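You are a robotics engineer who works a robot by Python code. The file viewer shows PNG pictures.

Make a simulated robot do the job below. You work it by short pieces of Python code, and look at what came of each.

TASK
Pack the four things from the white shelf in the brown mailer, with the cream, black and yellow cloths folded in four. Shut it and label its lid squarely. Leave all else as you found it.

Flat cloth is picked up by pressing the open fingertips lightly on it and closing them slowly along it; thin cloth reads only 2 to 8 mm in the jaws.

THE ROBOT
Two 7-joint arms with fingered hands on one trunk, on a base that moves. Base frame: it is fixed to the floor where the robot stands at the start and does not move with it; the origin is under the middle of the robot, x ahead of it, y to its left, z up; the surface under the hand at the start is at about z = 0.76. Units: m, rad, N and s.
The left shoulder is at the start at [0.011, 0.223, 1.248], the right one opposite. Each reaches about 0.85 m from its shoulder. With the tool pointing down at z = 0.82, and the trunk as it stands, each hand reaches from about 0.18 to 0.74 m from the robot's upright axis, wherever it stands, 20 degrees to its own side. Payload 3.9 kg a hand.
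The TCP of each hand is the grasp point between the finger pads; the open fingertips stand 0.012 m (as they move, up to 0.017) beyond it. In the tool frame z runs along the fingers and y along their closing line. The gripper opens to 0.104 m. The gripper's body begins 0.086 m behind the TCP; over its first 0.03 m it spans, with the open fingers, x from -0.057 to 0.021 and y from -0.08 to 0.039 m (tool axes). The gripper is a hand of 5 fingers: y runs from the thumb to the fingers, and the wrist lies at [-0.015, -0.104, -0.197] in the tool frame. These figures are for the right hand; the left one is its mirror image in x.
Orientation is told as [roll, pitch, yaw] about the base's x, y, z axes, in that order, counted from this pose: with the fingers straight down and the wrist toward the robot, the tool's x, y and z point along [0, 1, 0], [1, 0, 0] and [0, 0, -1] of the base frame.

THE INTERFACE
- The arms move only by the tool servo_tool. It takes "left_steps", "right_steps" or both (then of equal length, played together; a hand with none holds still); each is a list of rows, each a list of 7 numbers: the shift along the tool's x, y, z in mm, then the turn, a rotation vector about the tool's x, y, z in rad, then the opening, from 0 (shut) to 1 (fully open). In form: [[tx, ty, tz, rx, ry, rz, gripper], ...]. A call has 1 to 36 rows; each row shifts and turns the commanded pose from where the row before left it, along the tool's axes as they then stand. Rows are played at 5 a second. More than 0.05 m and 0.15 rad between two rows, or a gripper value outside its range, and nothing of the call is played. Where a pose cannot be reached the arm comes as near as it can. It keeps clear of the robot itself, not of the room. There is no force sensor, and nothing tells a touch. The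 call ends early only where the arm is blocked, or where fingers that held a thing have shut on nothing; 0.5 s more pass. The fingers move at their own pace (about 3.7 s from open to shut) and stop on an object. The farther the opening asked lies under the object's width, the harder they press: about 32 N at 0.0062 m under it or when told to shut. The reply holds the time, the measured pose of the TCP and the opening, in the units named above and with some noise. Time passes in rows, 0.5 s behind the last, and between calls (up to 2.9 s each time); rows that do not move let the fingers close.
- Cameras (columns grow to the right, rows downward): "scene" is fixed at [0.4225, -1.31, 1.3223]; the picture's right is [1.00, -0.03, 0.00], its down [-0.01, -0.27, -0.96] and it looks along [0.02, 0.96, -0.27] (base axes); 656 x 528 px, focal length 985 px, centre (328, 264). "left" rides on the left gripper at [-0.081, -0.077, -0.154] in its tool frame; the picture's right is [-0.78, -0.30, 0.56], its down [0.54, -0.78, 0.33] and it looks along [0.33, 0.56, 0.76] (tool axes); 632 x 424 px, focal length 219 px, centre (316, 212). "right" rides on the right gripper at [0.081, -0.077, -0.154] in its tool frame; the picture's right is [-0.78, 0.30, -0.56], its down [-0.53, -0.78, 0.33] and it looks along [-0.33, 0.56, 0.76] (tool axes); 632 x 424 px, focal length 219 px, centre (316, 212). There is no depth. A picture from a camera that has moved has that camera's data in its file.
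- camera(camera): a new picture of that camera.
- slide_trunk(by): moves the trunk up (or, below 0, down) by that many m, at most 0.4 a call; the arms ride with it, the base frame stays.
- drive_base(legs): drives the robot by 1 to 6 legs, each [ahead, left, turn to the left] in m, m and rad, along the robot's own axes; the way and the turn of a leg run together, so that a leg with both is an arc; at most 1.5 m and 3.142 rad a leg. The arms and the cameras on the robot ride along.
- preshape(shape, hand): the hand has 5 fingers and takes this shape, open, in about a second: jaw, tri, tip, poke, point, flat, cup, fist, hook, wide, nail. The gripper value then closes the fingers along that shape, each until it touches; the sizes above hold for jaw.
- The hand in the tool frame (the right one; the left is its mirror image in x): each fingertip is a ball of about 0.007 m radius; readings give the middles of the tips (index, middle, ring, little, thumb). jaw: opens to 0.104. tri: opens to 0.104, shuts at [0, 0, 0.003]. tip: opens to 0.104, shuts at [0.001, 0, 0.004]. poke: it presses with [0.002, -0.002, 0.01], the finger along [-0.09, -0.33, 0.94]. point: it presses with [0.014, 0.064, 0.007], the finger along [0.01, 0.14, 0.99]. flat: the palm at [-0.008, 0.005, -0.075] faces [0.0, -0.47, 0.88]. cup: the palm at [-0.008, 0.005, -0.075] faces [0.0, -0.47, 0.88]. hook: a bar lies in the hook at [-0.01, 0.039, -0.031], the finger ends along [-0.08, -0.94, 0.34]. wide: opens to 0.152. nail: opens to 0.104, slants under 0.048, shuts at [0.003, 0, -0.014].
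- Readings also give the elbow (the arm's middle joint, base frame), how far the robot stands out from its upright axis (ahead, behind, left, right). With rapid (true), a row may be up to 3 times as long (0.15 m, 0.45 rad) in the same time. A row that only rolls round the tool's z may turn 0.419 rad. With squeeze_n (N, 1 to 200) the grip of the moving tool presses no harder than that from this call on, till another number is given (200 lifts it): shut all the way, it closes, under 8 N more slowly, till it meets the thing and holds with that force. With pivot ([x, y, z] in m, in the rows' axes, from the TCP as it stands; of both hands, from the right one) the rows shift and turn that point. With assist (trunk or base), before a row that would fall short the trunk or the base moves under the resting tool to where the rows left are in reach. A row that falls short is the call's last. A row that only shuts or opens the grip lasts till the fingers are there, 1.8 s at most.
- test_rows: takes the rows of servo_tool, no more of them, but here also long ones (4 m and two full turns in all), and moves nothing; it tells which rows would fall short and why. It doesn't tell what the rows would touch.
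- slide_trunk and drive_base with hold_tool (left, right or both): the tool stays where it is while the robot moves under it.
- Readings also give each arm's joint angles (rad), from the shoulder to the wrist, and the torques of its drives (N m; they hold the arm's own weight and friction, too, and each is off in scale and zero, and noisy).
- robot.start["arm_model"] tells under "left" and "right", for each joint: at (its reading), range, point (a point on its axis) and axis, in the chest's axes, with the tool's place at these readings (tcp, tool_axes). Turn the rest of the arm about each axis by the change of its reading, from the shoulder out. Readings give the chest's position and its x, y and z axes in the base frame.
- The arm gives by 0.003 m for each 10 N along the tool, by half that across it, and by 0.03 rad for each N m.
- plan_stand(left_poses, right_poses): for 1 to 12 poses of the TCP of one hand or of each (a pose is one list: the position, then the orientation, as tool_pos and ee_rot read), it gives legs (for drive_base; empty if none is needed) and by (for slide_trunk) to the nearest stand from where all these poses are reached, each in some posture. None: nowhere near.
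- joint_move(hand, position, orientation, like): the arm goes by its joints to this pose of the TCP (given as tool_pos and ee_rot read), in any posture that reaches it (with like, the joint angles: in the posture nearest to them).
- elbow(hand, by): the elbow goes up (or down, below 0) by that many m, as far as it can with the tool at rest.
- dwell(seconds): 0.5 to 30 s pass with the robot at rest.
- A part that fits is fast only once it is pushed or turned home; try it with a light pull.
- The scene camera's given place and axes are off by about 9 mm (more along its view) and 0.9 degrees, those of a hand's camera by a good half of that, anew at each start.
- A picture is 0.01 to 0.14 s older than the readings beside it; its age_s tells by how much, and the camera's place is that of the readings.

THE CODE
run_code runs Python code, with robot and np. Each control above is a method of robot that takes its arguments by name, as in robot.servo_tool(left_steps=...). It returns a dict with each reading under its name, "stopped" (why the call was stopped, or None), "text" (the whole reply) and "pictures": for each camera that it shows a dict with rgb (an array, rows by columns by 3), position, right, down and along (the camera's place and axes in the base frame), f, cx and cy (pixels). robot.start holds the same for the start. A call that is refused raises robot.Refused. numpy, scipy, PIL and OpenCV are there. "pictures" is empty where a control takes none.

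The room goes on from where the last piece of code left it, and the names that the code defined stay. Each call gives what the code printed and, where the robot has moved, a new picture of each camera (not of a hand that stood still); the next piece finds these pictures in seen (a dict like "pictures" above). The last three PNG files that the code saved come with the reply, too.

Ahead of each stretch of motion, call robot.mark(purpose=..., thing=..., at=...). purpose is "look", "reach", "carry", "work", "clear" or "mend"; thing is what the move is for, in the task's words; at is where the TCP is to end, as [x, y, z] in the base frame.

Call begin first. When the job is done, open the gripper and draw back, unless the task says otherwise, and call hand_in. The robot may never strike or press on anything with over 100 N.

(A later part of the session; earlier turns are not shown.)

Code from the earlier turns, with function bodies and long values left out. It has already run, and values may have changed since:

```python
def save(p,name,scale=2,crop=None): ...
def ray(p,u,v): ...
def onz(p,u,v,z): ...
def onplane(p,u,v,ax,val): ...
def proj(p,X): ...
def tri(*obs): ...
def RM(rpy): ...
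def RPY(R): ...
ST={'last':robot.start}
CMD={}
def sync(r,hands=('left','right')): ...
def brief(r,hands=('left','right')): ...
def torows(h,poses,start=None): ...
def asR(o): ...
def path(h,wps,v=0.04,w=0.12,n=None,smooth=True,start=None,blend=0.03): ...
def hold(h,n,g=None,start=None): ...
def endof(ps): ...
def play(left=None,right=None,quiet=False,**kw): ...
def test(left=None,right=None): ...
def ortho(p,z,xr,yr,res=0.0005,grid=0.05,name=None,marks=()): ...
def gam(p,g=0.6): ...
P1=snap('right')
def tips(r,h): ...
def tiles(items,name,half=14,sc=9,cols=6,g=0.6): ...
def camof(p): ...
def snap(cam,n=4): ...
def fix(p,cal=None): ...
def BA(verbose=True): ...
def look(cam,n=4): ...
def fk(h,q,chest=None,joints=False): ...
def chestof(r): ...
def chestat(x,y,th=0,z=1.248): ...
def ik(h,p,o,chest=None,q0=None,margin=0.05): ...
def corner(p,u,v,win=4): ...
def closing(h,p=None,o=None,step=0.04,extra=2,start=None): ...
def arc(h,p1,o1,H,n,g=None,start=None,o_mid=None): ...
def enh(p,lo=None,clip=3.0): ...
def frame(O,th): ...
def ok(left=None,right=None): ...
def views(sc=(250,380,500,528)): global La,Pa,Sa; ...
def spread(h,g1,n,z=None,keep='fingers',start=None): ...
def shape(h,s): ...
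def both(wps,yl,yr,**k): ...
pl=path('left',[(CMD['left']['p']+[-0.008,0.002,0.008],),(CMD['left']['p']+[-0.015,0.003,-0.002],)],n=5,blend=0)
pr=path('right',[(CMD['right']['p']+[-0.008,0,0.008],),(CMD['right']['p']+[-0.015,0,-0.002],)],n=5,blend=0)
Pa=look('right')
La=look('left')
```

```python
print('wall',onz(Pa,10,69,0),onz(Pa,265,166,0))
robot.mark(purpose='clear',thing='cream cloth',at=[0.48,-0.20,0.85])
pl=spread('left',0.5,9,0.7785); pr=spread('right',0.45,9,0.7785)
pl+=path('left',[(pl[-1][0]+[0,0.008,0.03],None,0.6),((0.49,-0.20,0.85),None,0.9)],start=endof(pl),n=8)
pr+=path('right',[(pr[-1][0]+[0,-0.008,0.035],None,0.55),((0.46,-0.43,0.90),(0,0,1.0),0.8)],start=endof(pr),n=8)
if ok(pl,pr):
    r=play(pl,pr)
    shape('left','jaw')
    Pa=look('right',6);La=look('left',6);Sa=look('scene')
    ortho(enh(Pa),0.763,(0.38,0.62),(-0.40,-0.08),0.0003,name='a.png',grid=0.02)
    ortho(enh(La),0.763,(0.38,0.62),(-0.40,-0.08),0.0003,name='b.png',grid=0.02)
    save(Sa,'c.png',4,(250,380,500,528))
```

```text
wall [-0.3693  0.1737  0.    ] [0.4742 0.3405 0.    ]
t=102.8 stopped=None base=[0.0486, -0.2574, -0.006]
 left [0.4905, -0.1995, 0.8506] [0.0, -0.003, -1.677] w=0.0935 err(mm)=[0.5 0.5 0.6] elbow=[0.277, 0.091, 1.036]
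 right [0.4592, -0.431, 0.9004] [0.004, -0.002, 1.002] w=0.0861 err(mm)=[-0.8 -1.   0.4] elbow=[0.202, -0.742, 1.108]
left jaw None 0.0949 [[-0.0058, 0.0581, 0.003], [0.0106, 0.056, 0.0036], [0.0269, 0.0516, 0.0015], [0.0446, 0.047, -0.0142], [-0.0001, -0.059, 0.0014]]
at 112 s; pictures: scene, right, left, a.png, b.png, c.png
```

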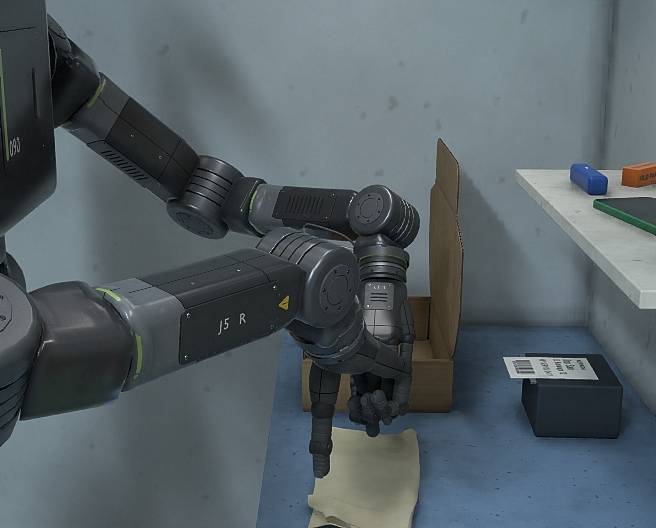

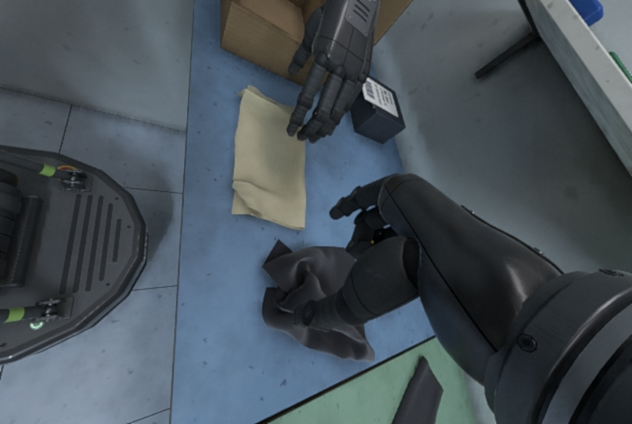

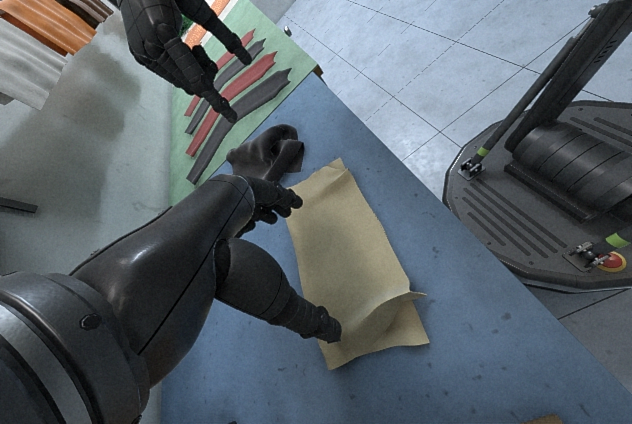

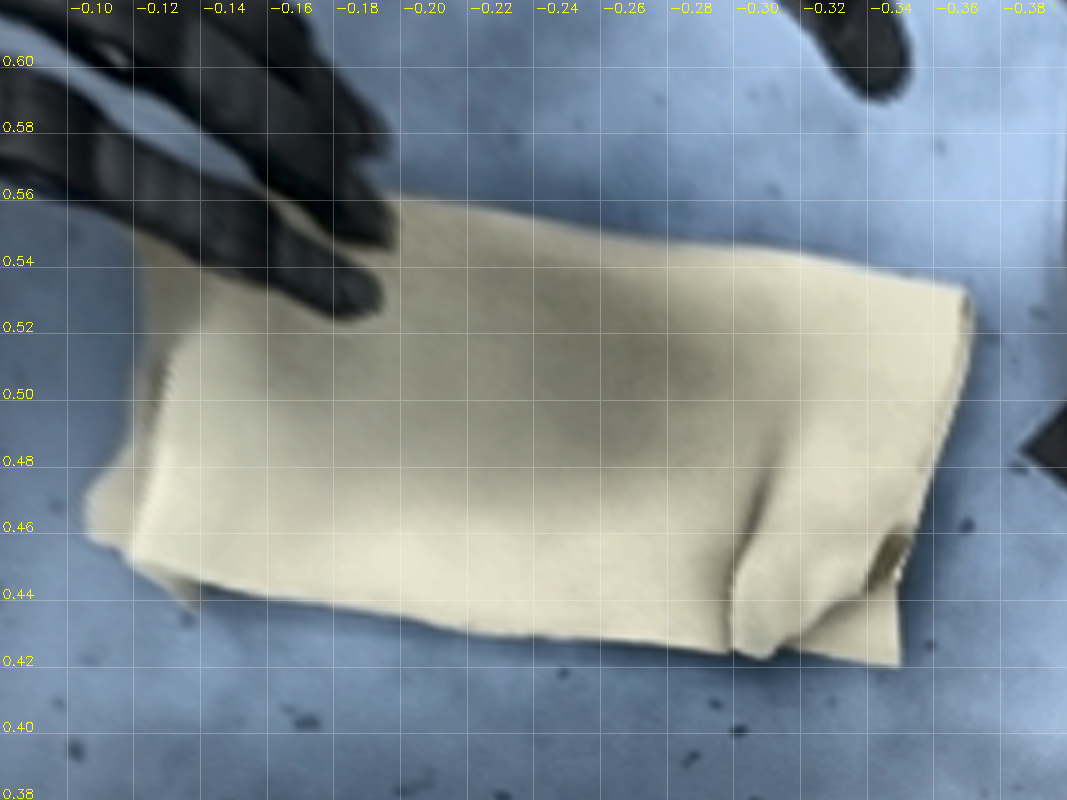

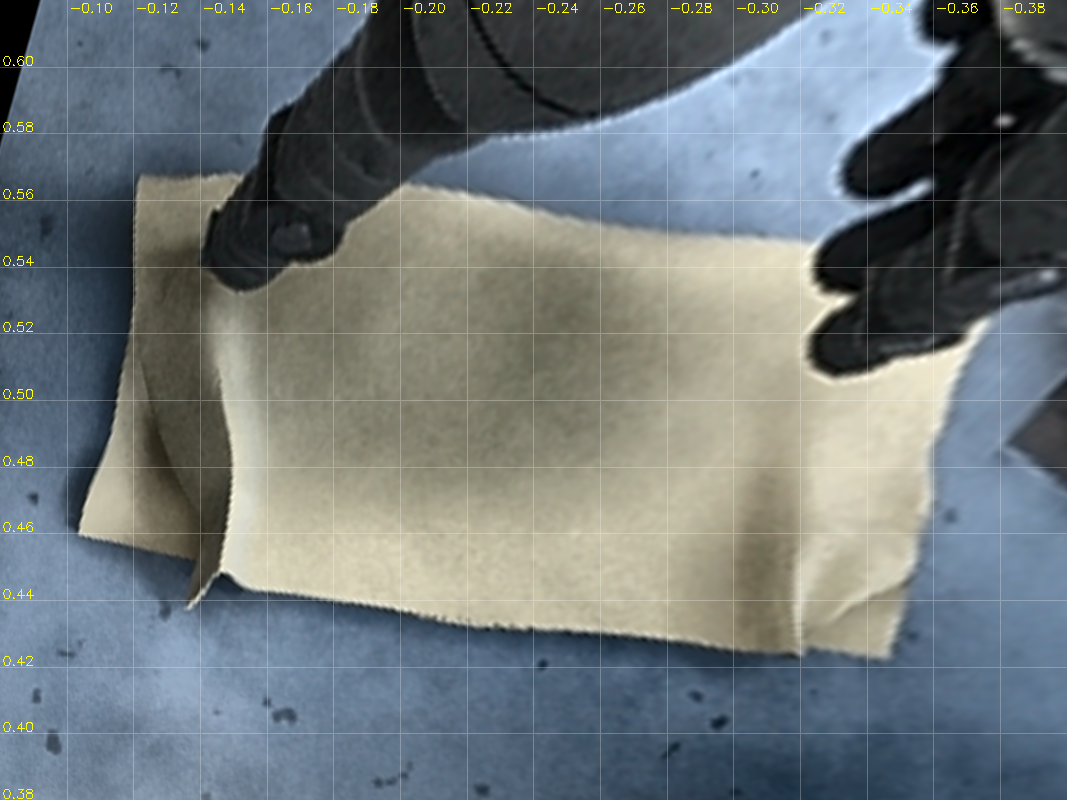

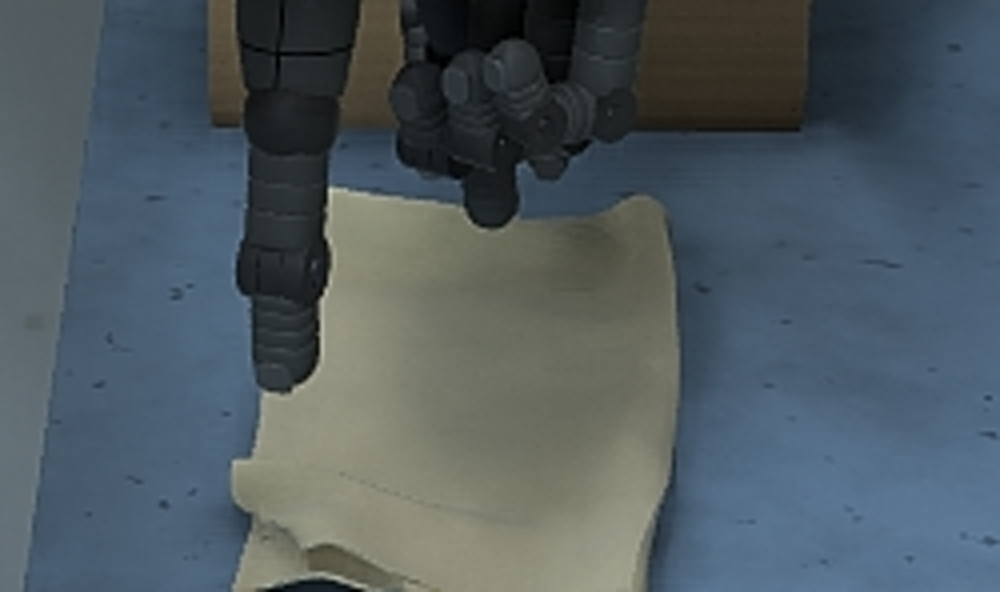

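```python
print('wall',onz(Pa,2,88,0),onz(Pa,186,130,0))
robot.mark(purpose='reach',thing='cream cloth',at=[0.489,-0.237,0.771])
pl=path('left',[((0.489,-0.237,0.787),(0,0,-1.72),0.48)],n=11)
pl+=path('left',[((0.489,-0.237,0.7705),)],n=3,start=endof(pl))
if ok(pl):
    r=play(pl); print(tips(r,'left'))
    robot.mark(purpose='work',thing='cream cloth',at=[0.489,-0.237,0.771])
    r=play(closing('left')); print(tips(r,'left')); views()
```

```text
wall [-0.1308  0.3501  0.    ] [0.4236 0.3478 0.    ]
t=116.2 stopped=None base=[0.0486, -0.2574, -0.006]
 left [0.4892, -0.2366, 0.7726] [0.002, -0.002, -1.723] w=0.0500 err(mm)=[0.2 0.4 2.1] elbow=[0.277, 0.043, 1.014]
[[ 0.479  -0.2661  0.7688]
 [ 0.4947 -0.2685  0.7695]
 [ 0.5114 -0.2723  0.7732]
 [ 0.5249 -0.2775  0.785 ]
 [ 0.4942 -0.2035  0.7689]]
t=120.3 stopped=None base=[0.0486, -0.2574, -0.006]
 left [0.4886, -0.2366, 0.773] [0.002, 0.0, -1.724] w=0.0082 err(mm)=[-0.4  0.4  2.5] elbow=[0.277, 0.043, 1.014]
[[ 0.4859 -0.2506  0.7692]
 [ 0.498  -0.2494  0.7705]
 [ 0.5149 -0.2474  0.7731]
 [ 0.5293 -0.2526  0.7848]
 [ 0.4889 -0.2377  0.7751]]
at 120 s; pictures: scene, left, a.png, b.png, c.png
```

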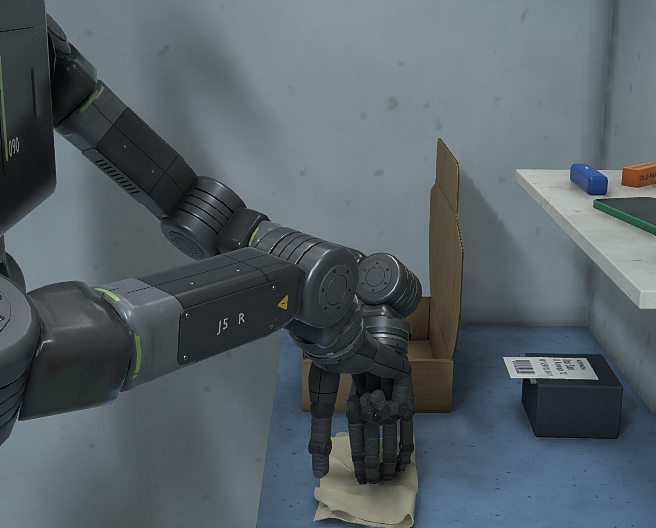

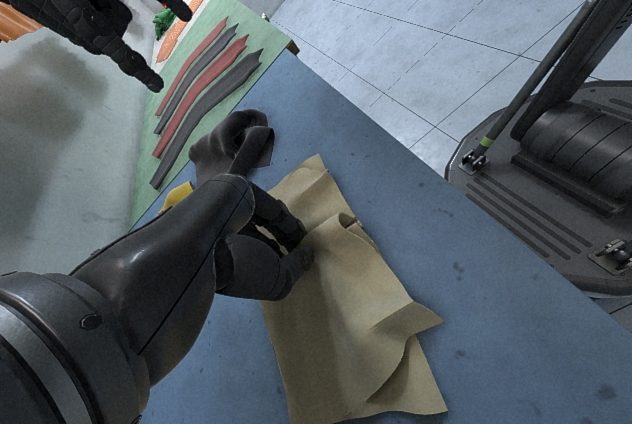

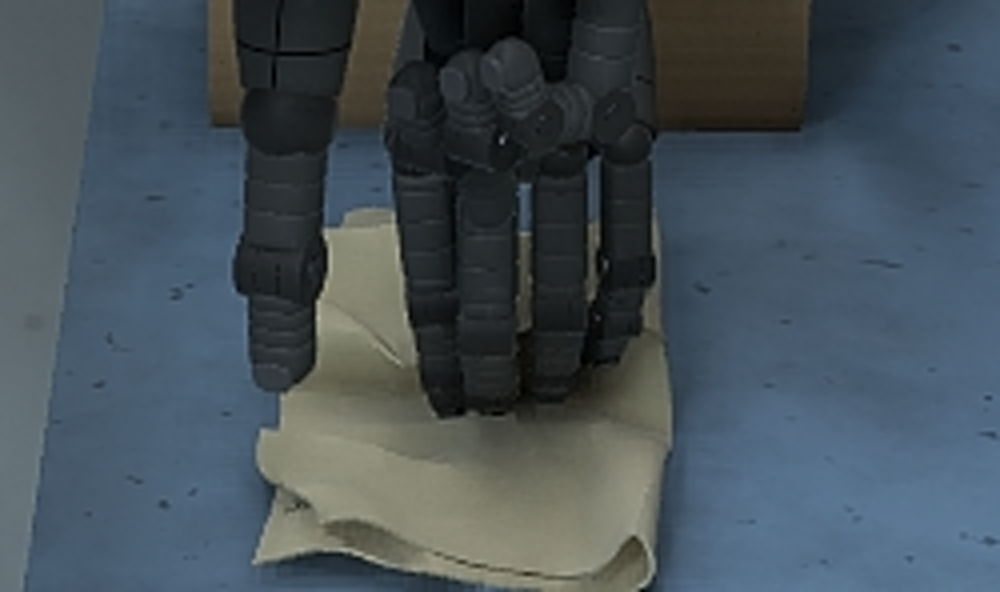

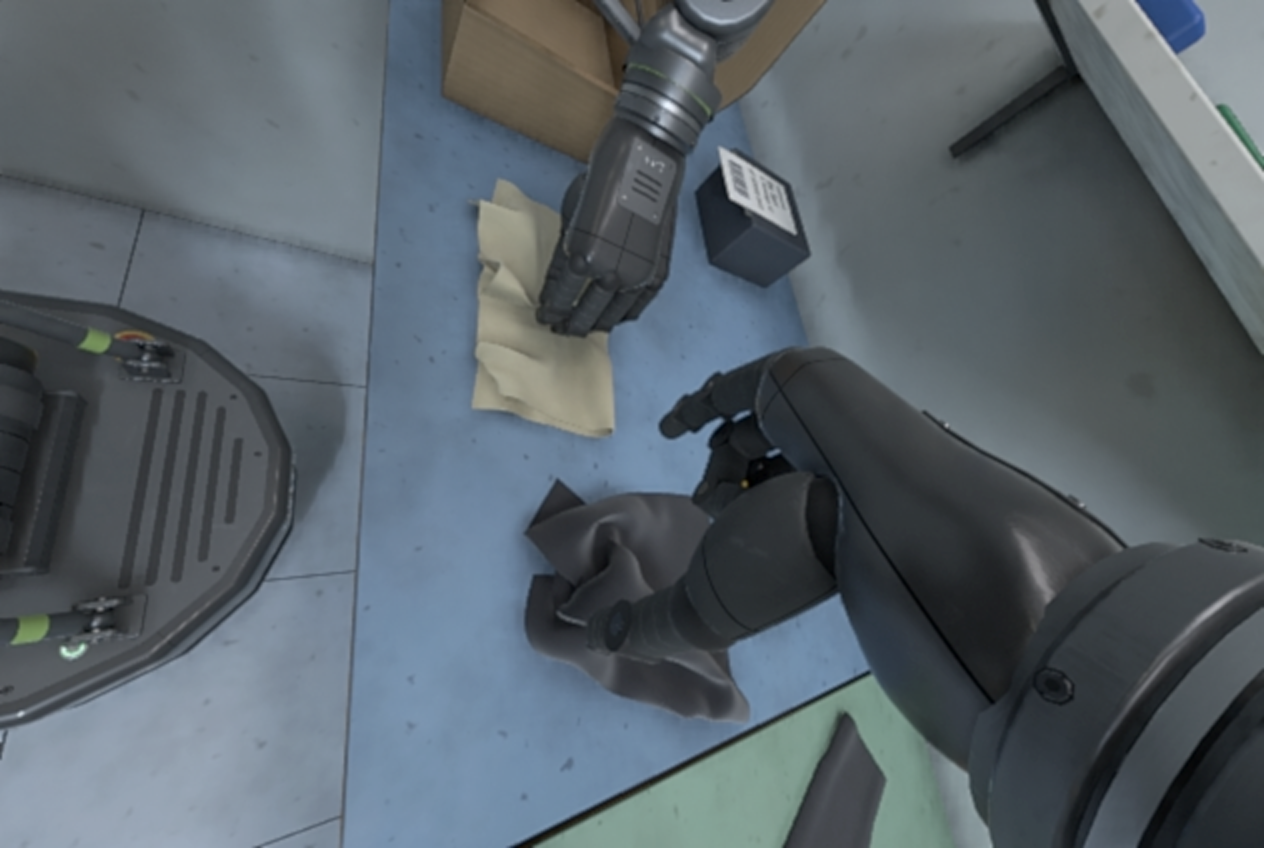

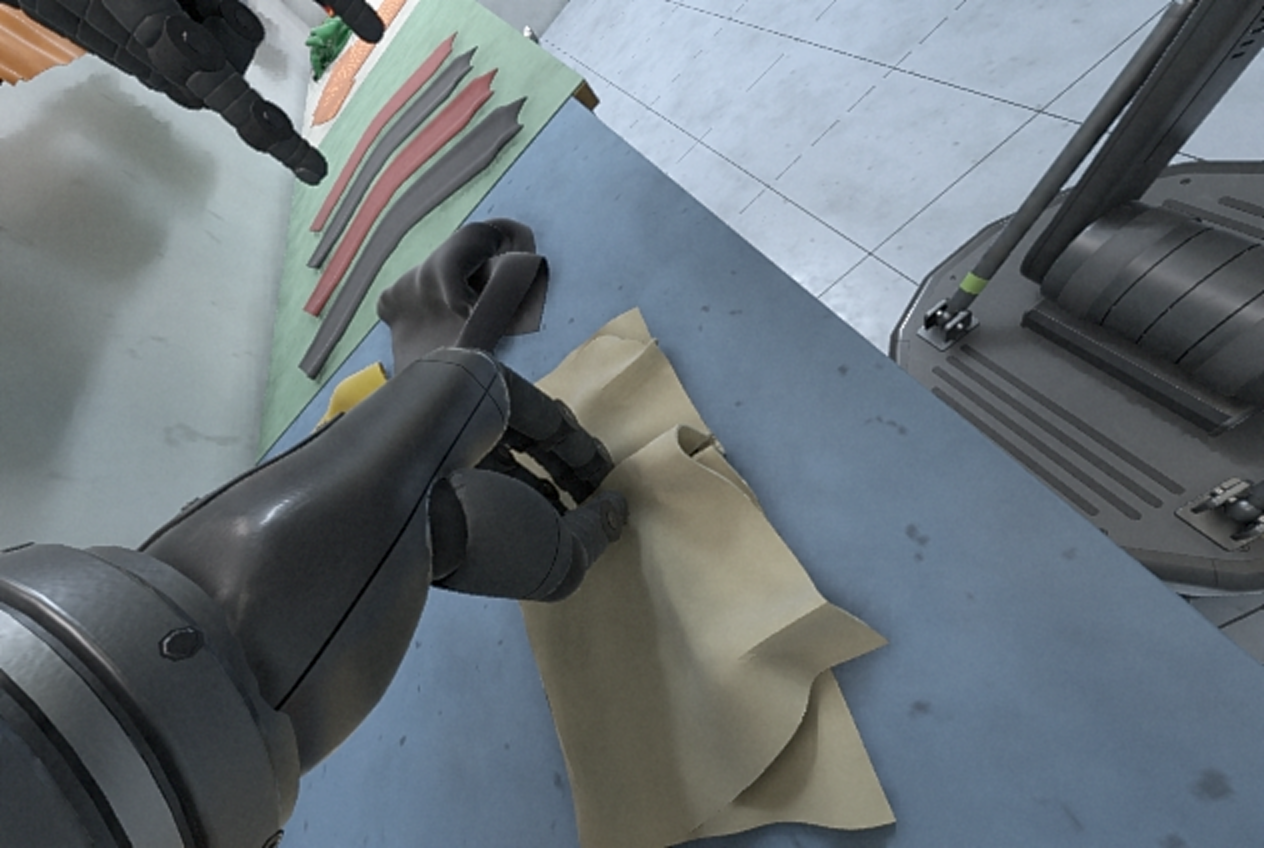

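```python
robot.mark(purpose='carry',thing='cream cloth',at=[0.49,-0.225,0.94])
pl=path('left',[((0.489,-0.237,0.85),),((0.49,-0.225,0.94),(0,0,-1.62))],v=0.018,n=11)
if ok(pl):
    r=play(pl); views((250,300,500,528))
```

```text
t=123.0 stopped=None base=[0.0486, -0.2574, -0.006]
 left [0.4901, -0.2242, 0.9405] [-0.002, -0.003, -1.623] w=0.0065 err(mm)=[0.1 0.8 0.5] elbow=[0.301, 0.087, 1.061]
at 124 s; pictures: scene, left, a.png, b.png, c.png
```

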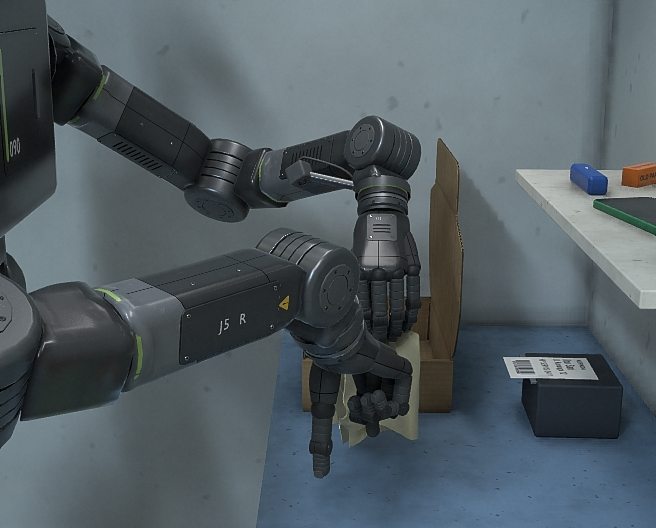

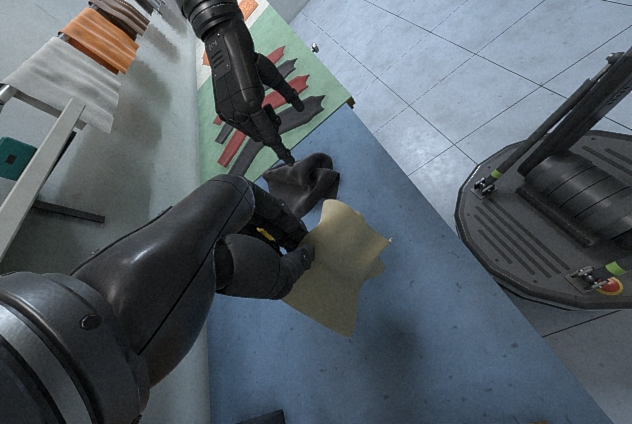

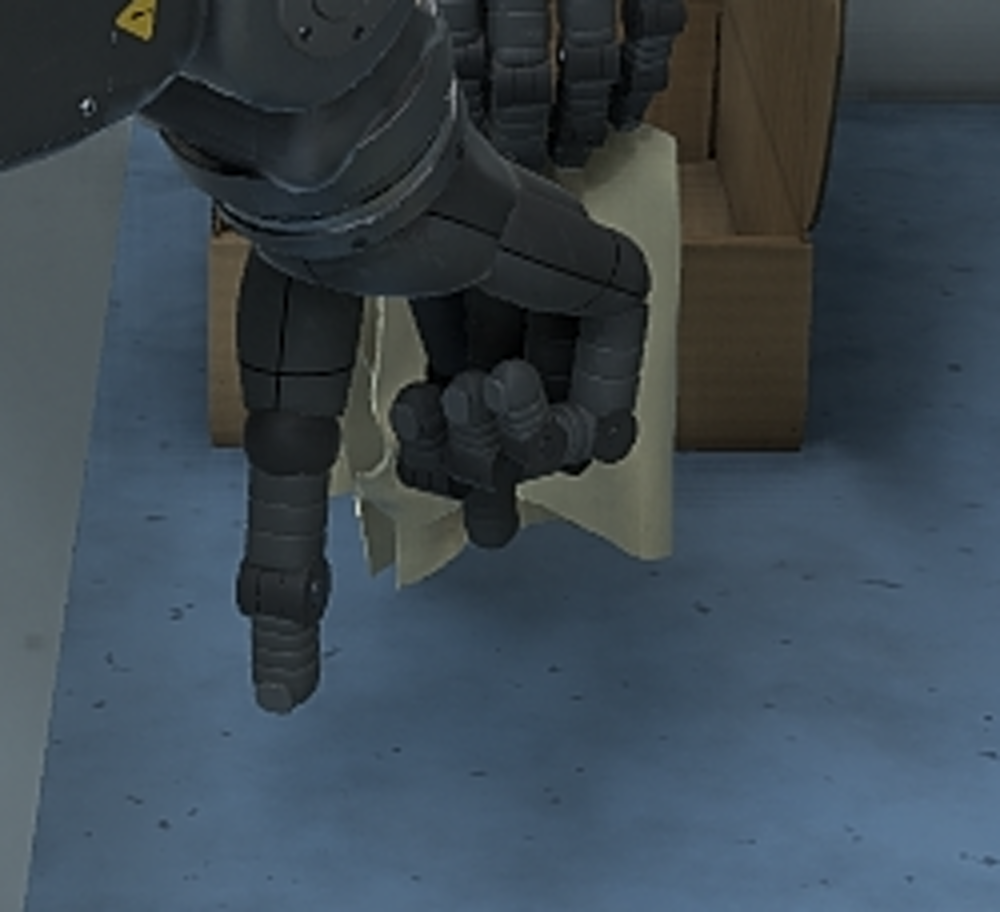

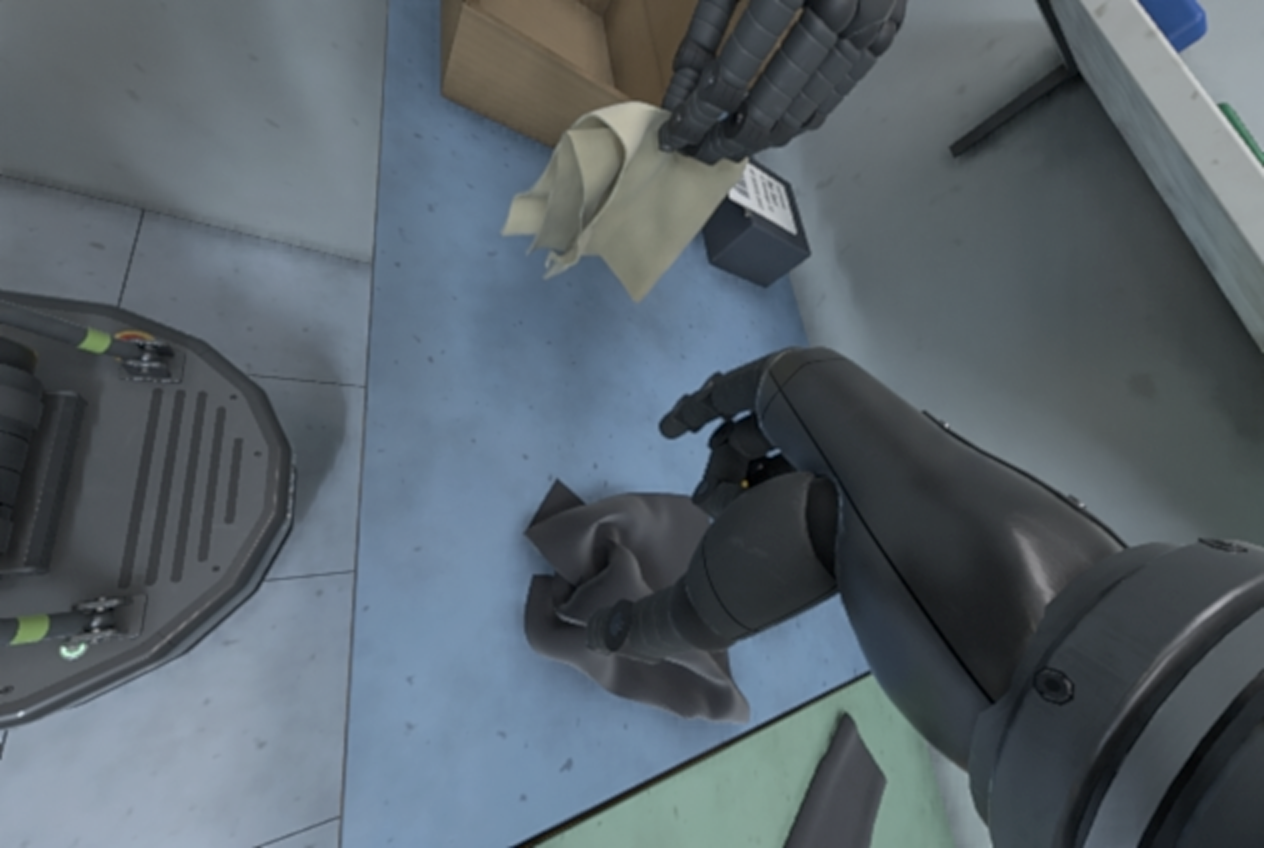

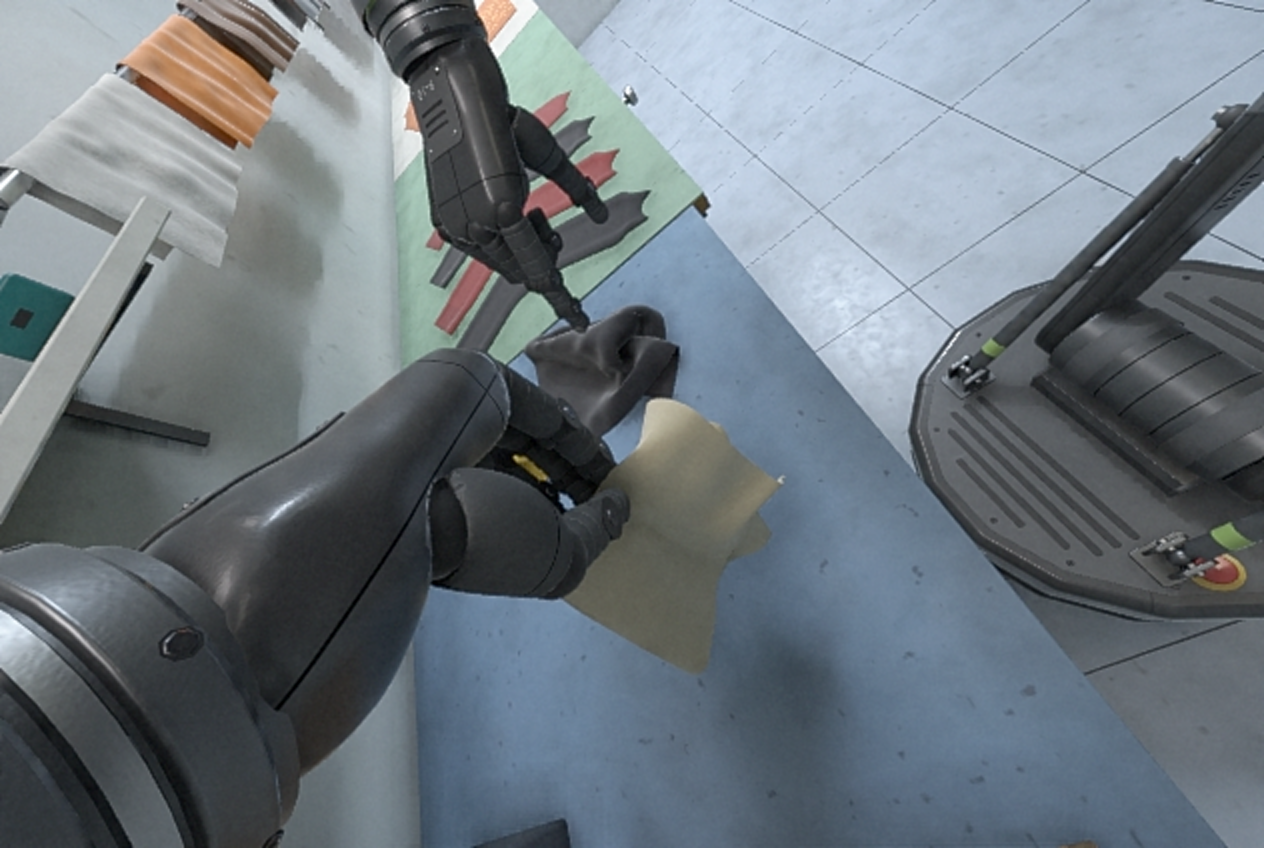

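```python
robot.mark(purpose='carry',thing='cream cloth',at=[0.53,0.09,0.788])
r=robot.drive_base(legs=[[0.06,0.10,0.006]],hold_tool='both'); ST['last']=r; sync(r); brief(r)
pl=path('left',[((0.525,-0.10,0.935),(0,0,-1.6)),((0.528,-0.005,0.895),(0,-0.1,-1.6)),((0.53,0.05,0.835),(0,-0.3,-1.6)),((0.53,0.082,0.80),(0,-0.42,-1.6)),((0.53,0.098,0.789),(0,-0.45,-1.6))],v=0.02,n=21,blend=0.015)
print(ok(pl)); print(ik('left',pl[-1][0],pl[-1][1]))
```

```text
t=127.2 stopped=None base=[0.1064, -0.1579, 0.01]
 left [0.4896, -0.224, 0.9405] [-0.002, -0.002, -1.618] w=0.0065 err(mm)=[0. 0. 0.] elbow=[0.367, 0.132, 1.043]
 right [0.4586, -0.4302, 0.9002] [0.004, -0.002, 1.0] w=0.0861 err(mm)=[0. 0. 0.] elbow=[0.179, -0.697, 1.181]
True
(array([ 0.484 ,  0.5787, -0.3746,  0.9258,  1.7782, -1.5647, -1.8472]), 0.0, 0.0, array([0.2633, 0.2373, 1.0103]))
at 128 s; pictures: scene
```

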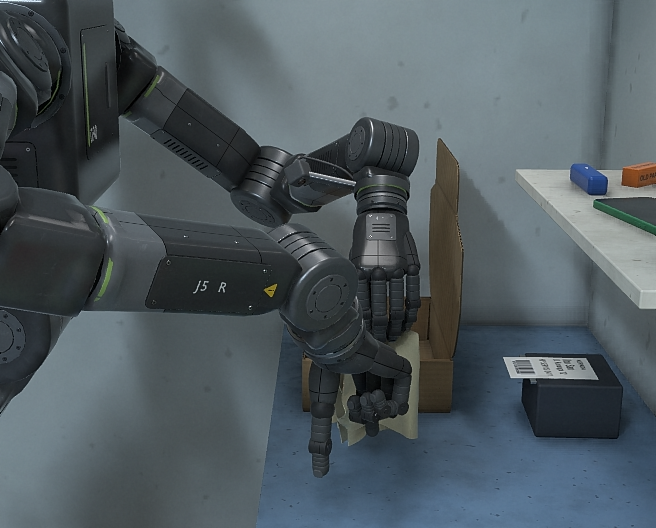

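```python
r=play(pl[:14]); print(r['left_joint angles'])
print(fk('left',r['left_joint angles'],joints=True)[2])
```

```text
t=131.6 stopped=None base=[0.1064, -0.158, 0.01]
 left [0.5277, 0.0136, 0.8754] [-0.002, -0.162, -1.602] w=0.0065 err(mm)=[-0.9  1.1 -0.5] elbow=[0.271, 0.274, 1.045]
[0.593, 0.724, -0.689, 1.555, 1.639, -1.302, -1.201]
[array([ 0.1199, -0.0052,  1.2479]), array([0.1194, 0.0644, 1.248 ]), array([0.1599, 0.1297, 1.1868]), array([0.2718, 0.273 , 1.0455]), array([0.3654, 0.242 , 1.0397]), array([0.5475, 0.1474, 1.0536]), array([0.5462, 0.1076, 1.0156])]
at 132 s; pictures: scene, left
```

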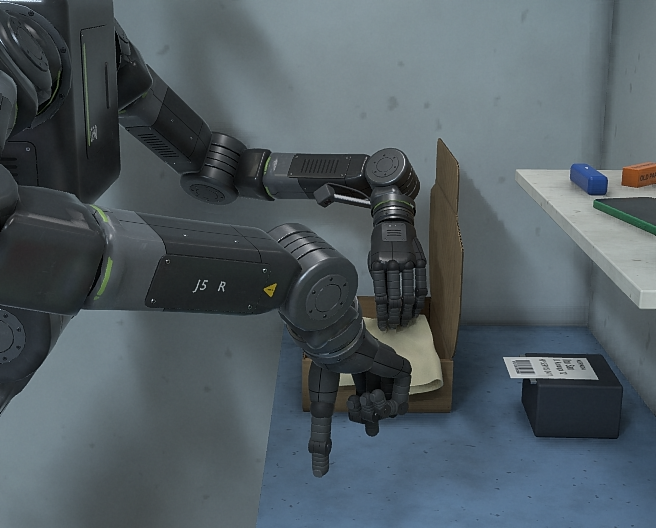

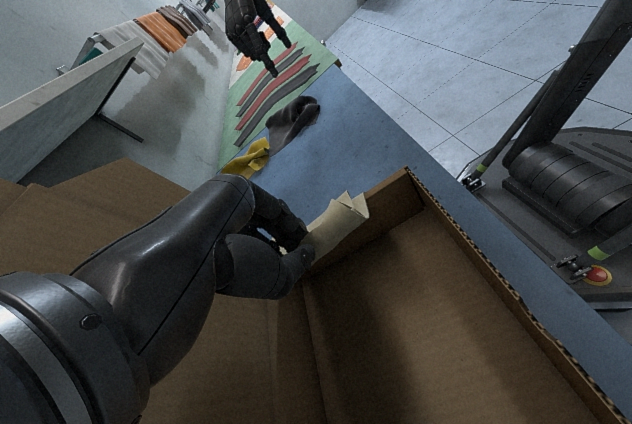

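```python
r=robot.elbow(hand='left',by=-0.07); ST['last']=r; brief(r,['left']); print(r['left_joint angles'])
pl=path('left',[((0.53,0.05,0.835),(0,-0.3,-1.6)),((0.53,0.082,0.80),(0,-0.42,-1.6)),((0.53,0.098,0.789),(0,-0.45,-1.6))],v=0.016,n=9,blend=0.012)
if r['left_elbow'][1]<0.26 and ok(pl):
    r=play(pl); views((270,270,500,430))
```

```text
t=133.2 stopped=None base=[0.1064, -0.158, 0.01]
 left [0.5282, 0.0123, 0.8759] [-0.002, -0.164, -1.601] w=0.0065 err(mm)=[-0.4 -0.2  0. ] elbow=[0.257, 0.194, 0.979]
[0.419, 0.414, -0.211, 1.555, 1.288, -1.672, -1.239]
t=135.5 stopped=None base=[0.1064, -0.158, 0.01]
 left [0.5298, 0.0981, 0.7891] [-0.002, -0.452, -1.602] w=0.0063 err(mm)=[-0.2  0.1  0.1] elbow=[0.263, 0.208, 0.99]
at 136 s; pictures: scene, left, a.png, b.png, c.png
```

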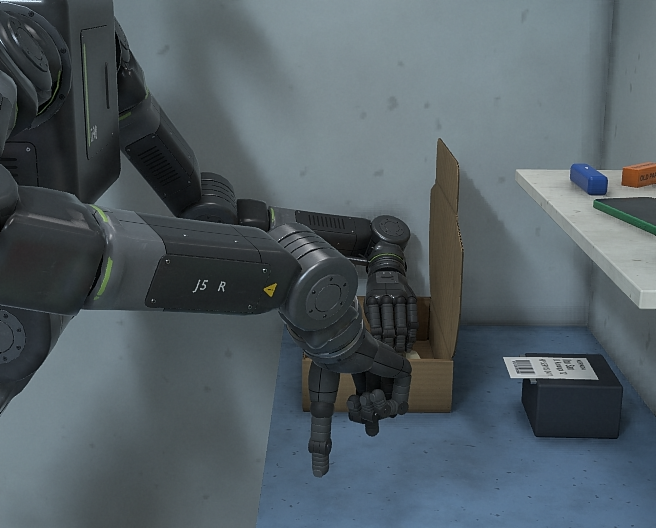

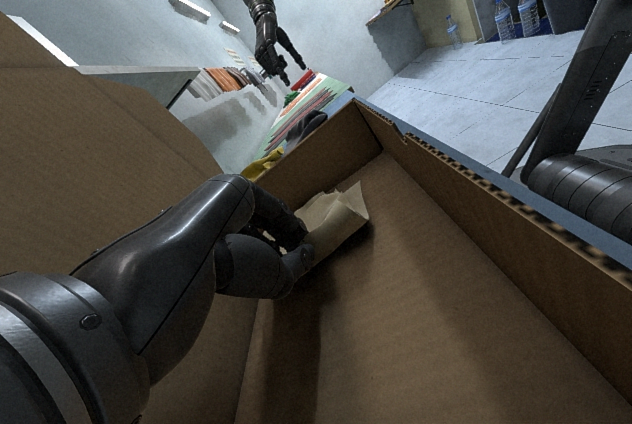

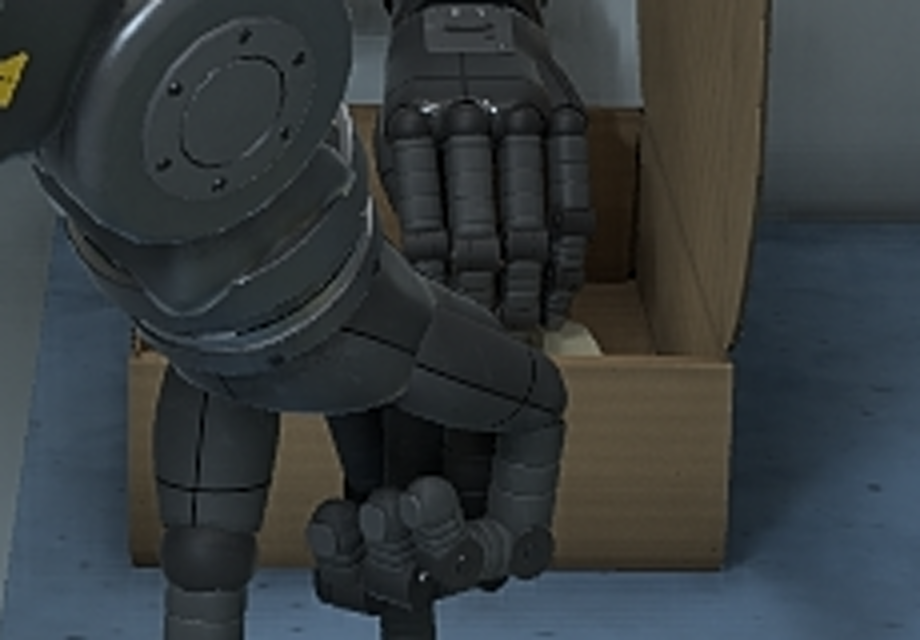

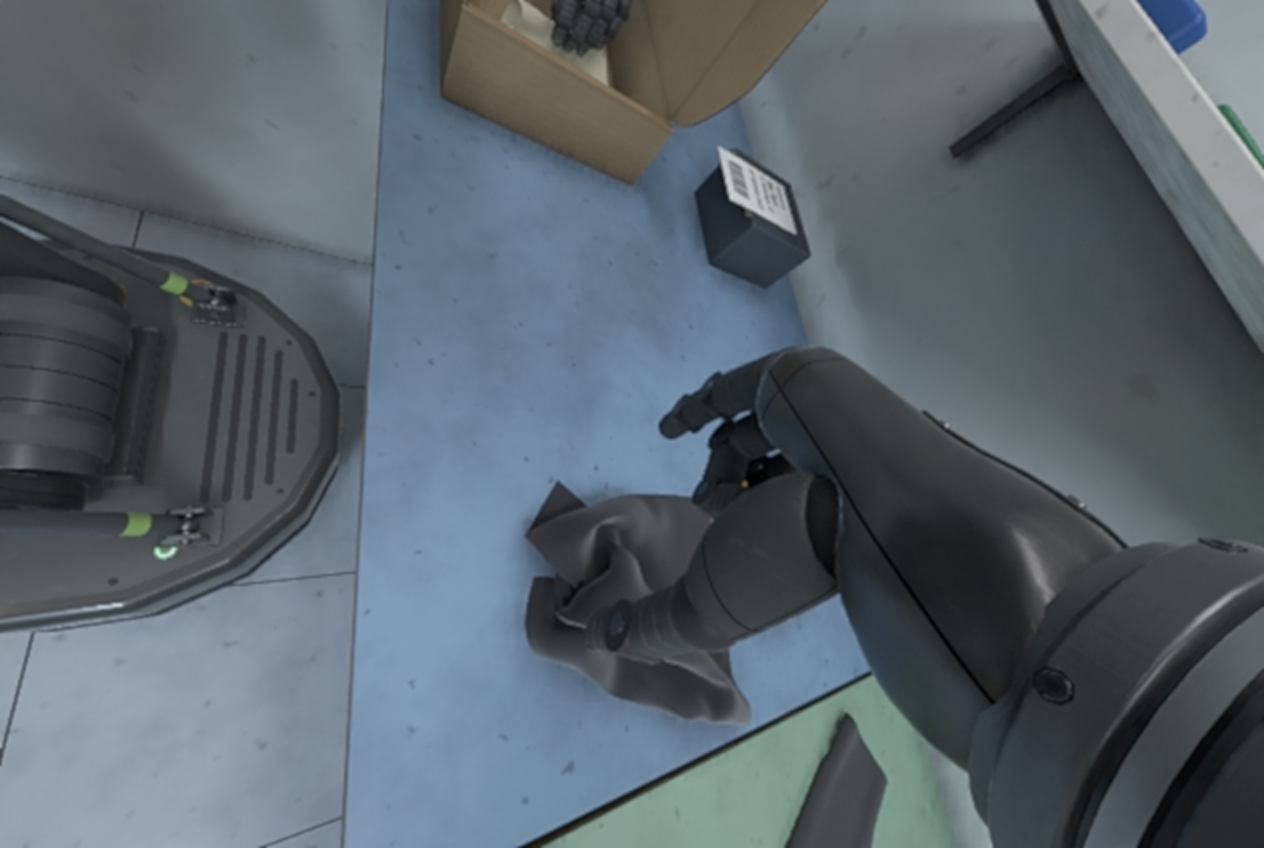

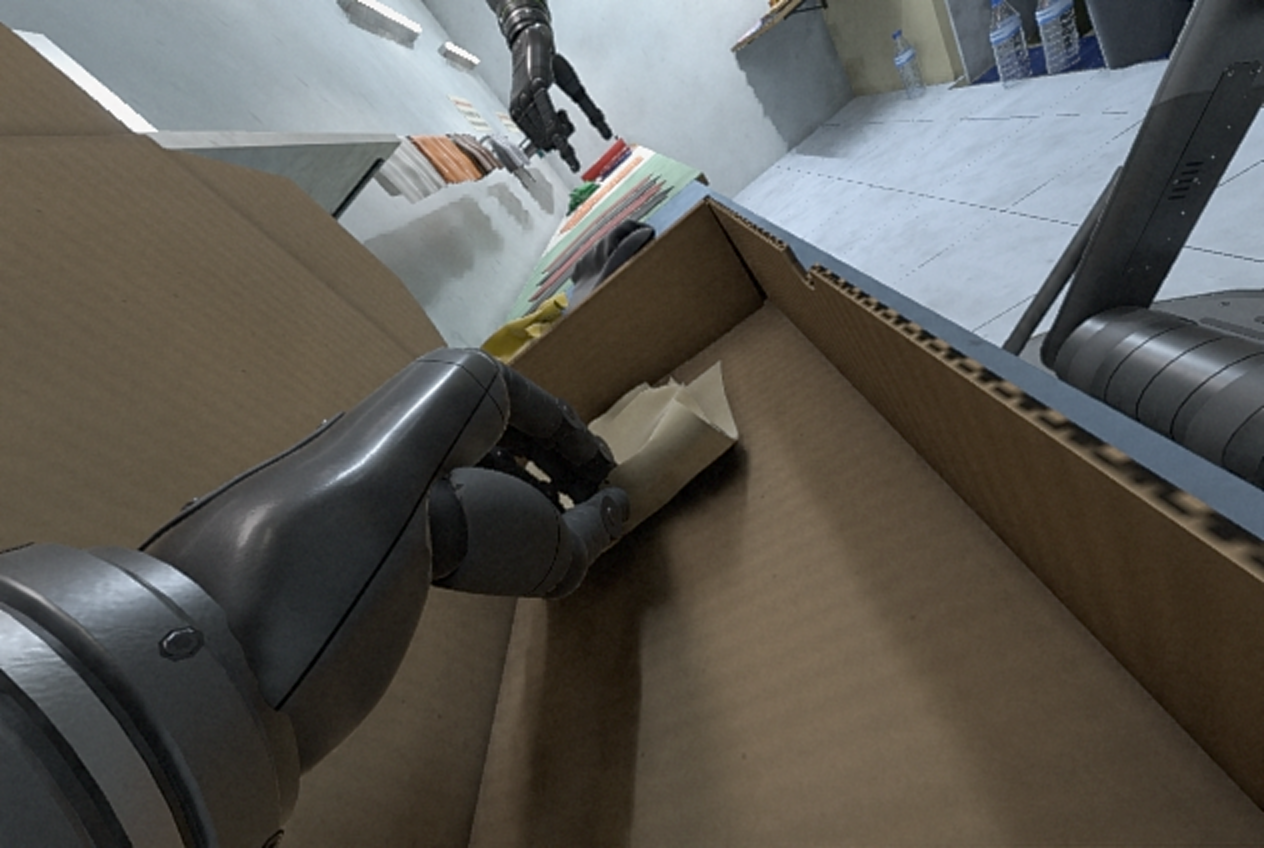

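```python
robot.mark(purpose='clear',thing='cream cloth',at=[0.52,0.0,0.94])
p0=CMD['left']['p']
pl=path('left',[(p0+[0,0.004,0],None,0.3)],n=6,smooth=False)
pl+=path('left',[(p0+[0,0.012,0.05],(0,-0.25,-1.6),0.42),((0.52,0.0,0.94),(0,0,-1.45),0.45)],start=endof(pl),n=10)
if ok(pl):
    r=play(pl)
    La=look('left',6)
    save(gam(La,0.7),'a.png',2); ortho(enh(La),0.775,(0.40,0.64),(-0.06,0.27),0.0003,name='b.png',grid=0.02)
```

```text
t=141.2 stopped=None base=[0.1064, -0.158, 0.01]
 left [0.5206, 0.0012, 0.9393] [0.0, -0.002, -1.445] w=0.0458 err(mm)=[ 0.6  1.2 -0.7] elbow=[0.273, 0.2, 0.991]
at 141 s; pictures: scene, left, a.png, b.png
```

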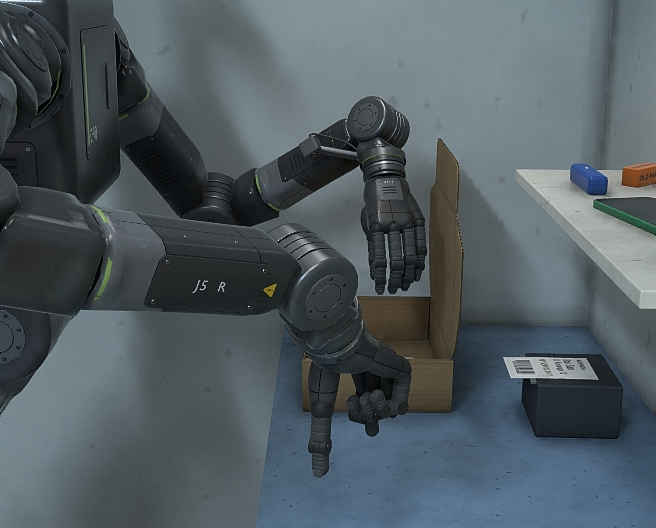

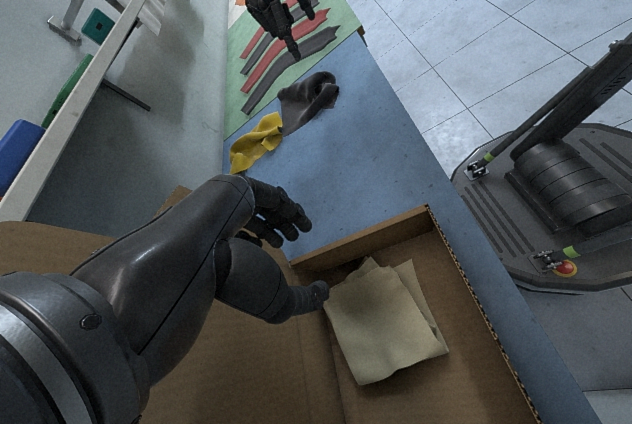

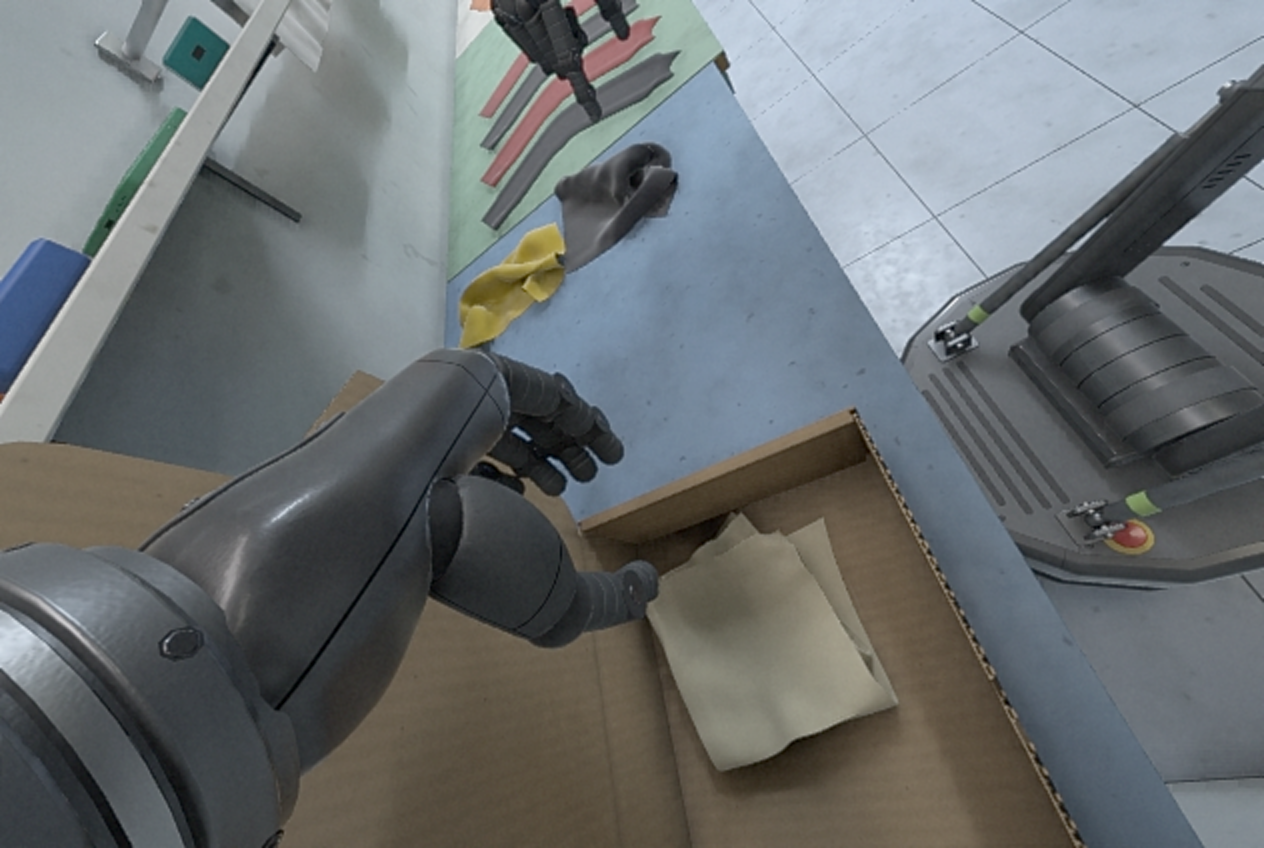

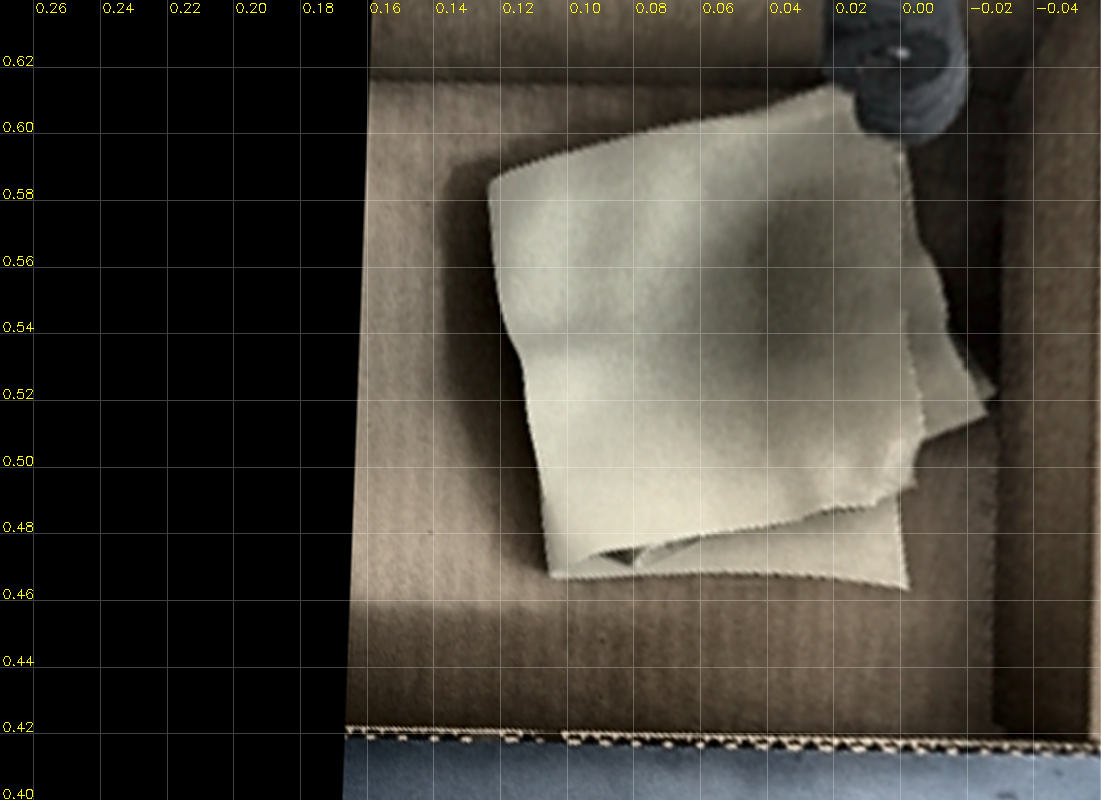

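```python
Lcream=La
Pa=look('right',10)
def boost(p,g=0.5,clip=2.5): return enh(gam(p,g),clip=clip)
save(boost(Pa),'a.png',7,(245,225,395,375))
ortho(boost(fix(P1)),0.77,(0.42,0.68),(-0.63,-0.35),0.0003,name='b.png',grid=0.02)
ortho(boost(Pa),0.77,(0.42,0.68),(-0.63,-0.35),0.0003,name='c.png',grid=0.02)
```

```text
at 141 s; pictures: a.png, b.png, c.png
```

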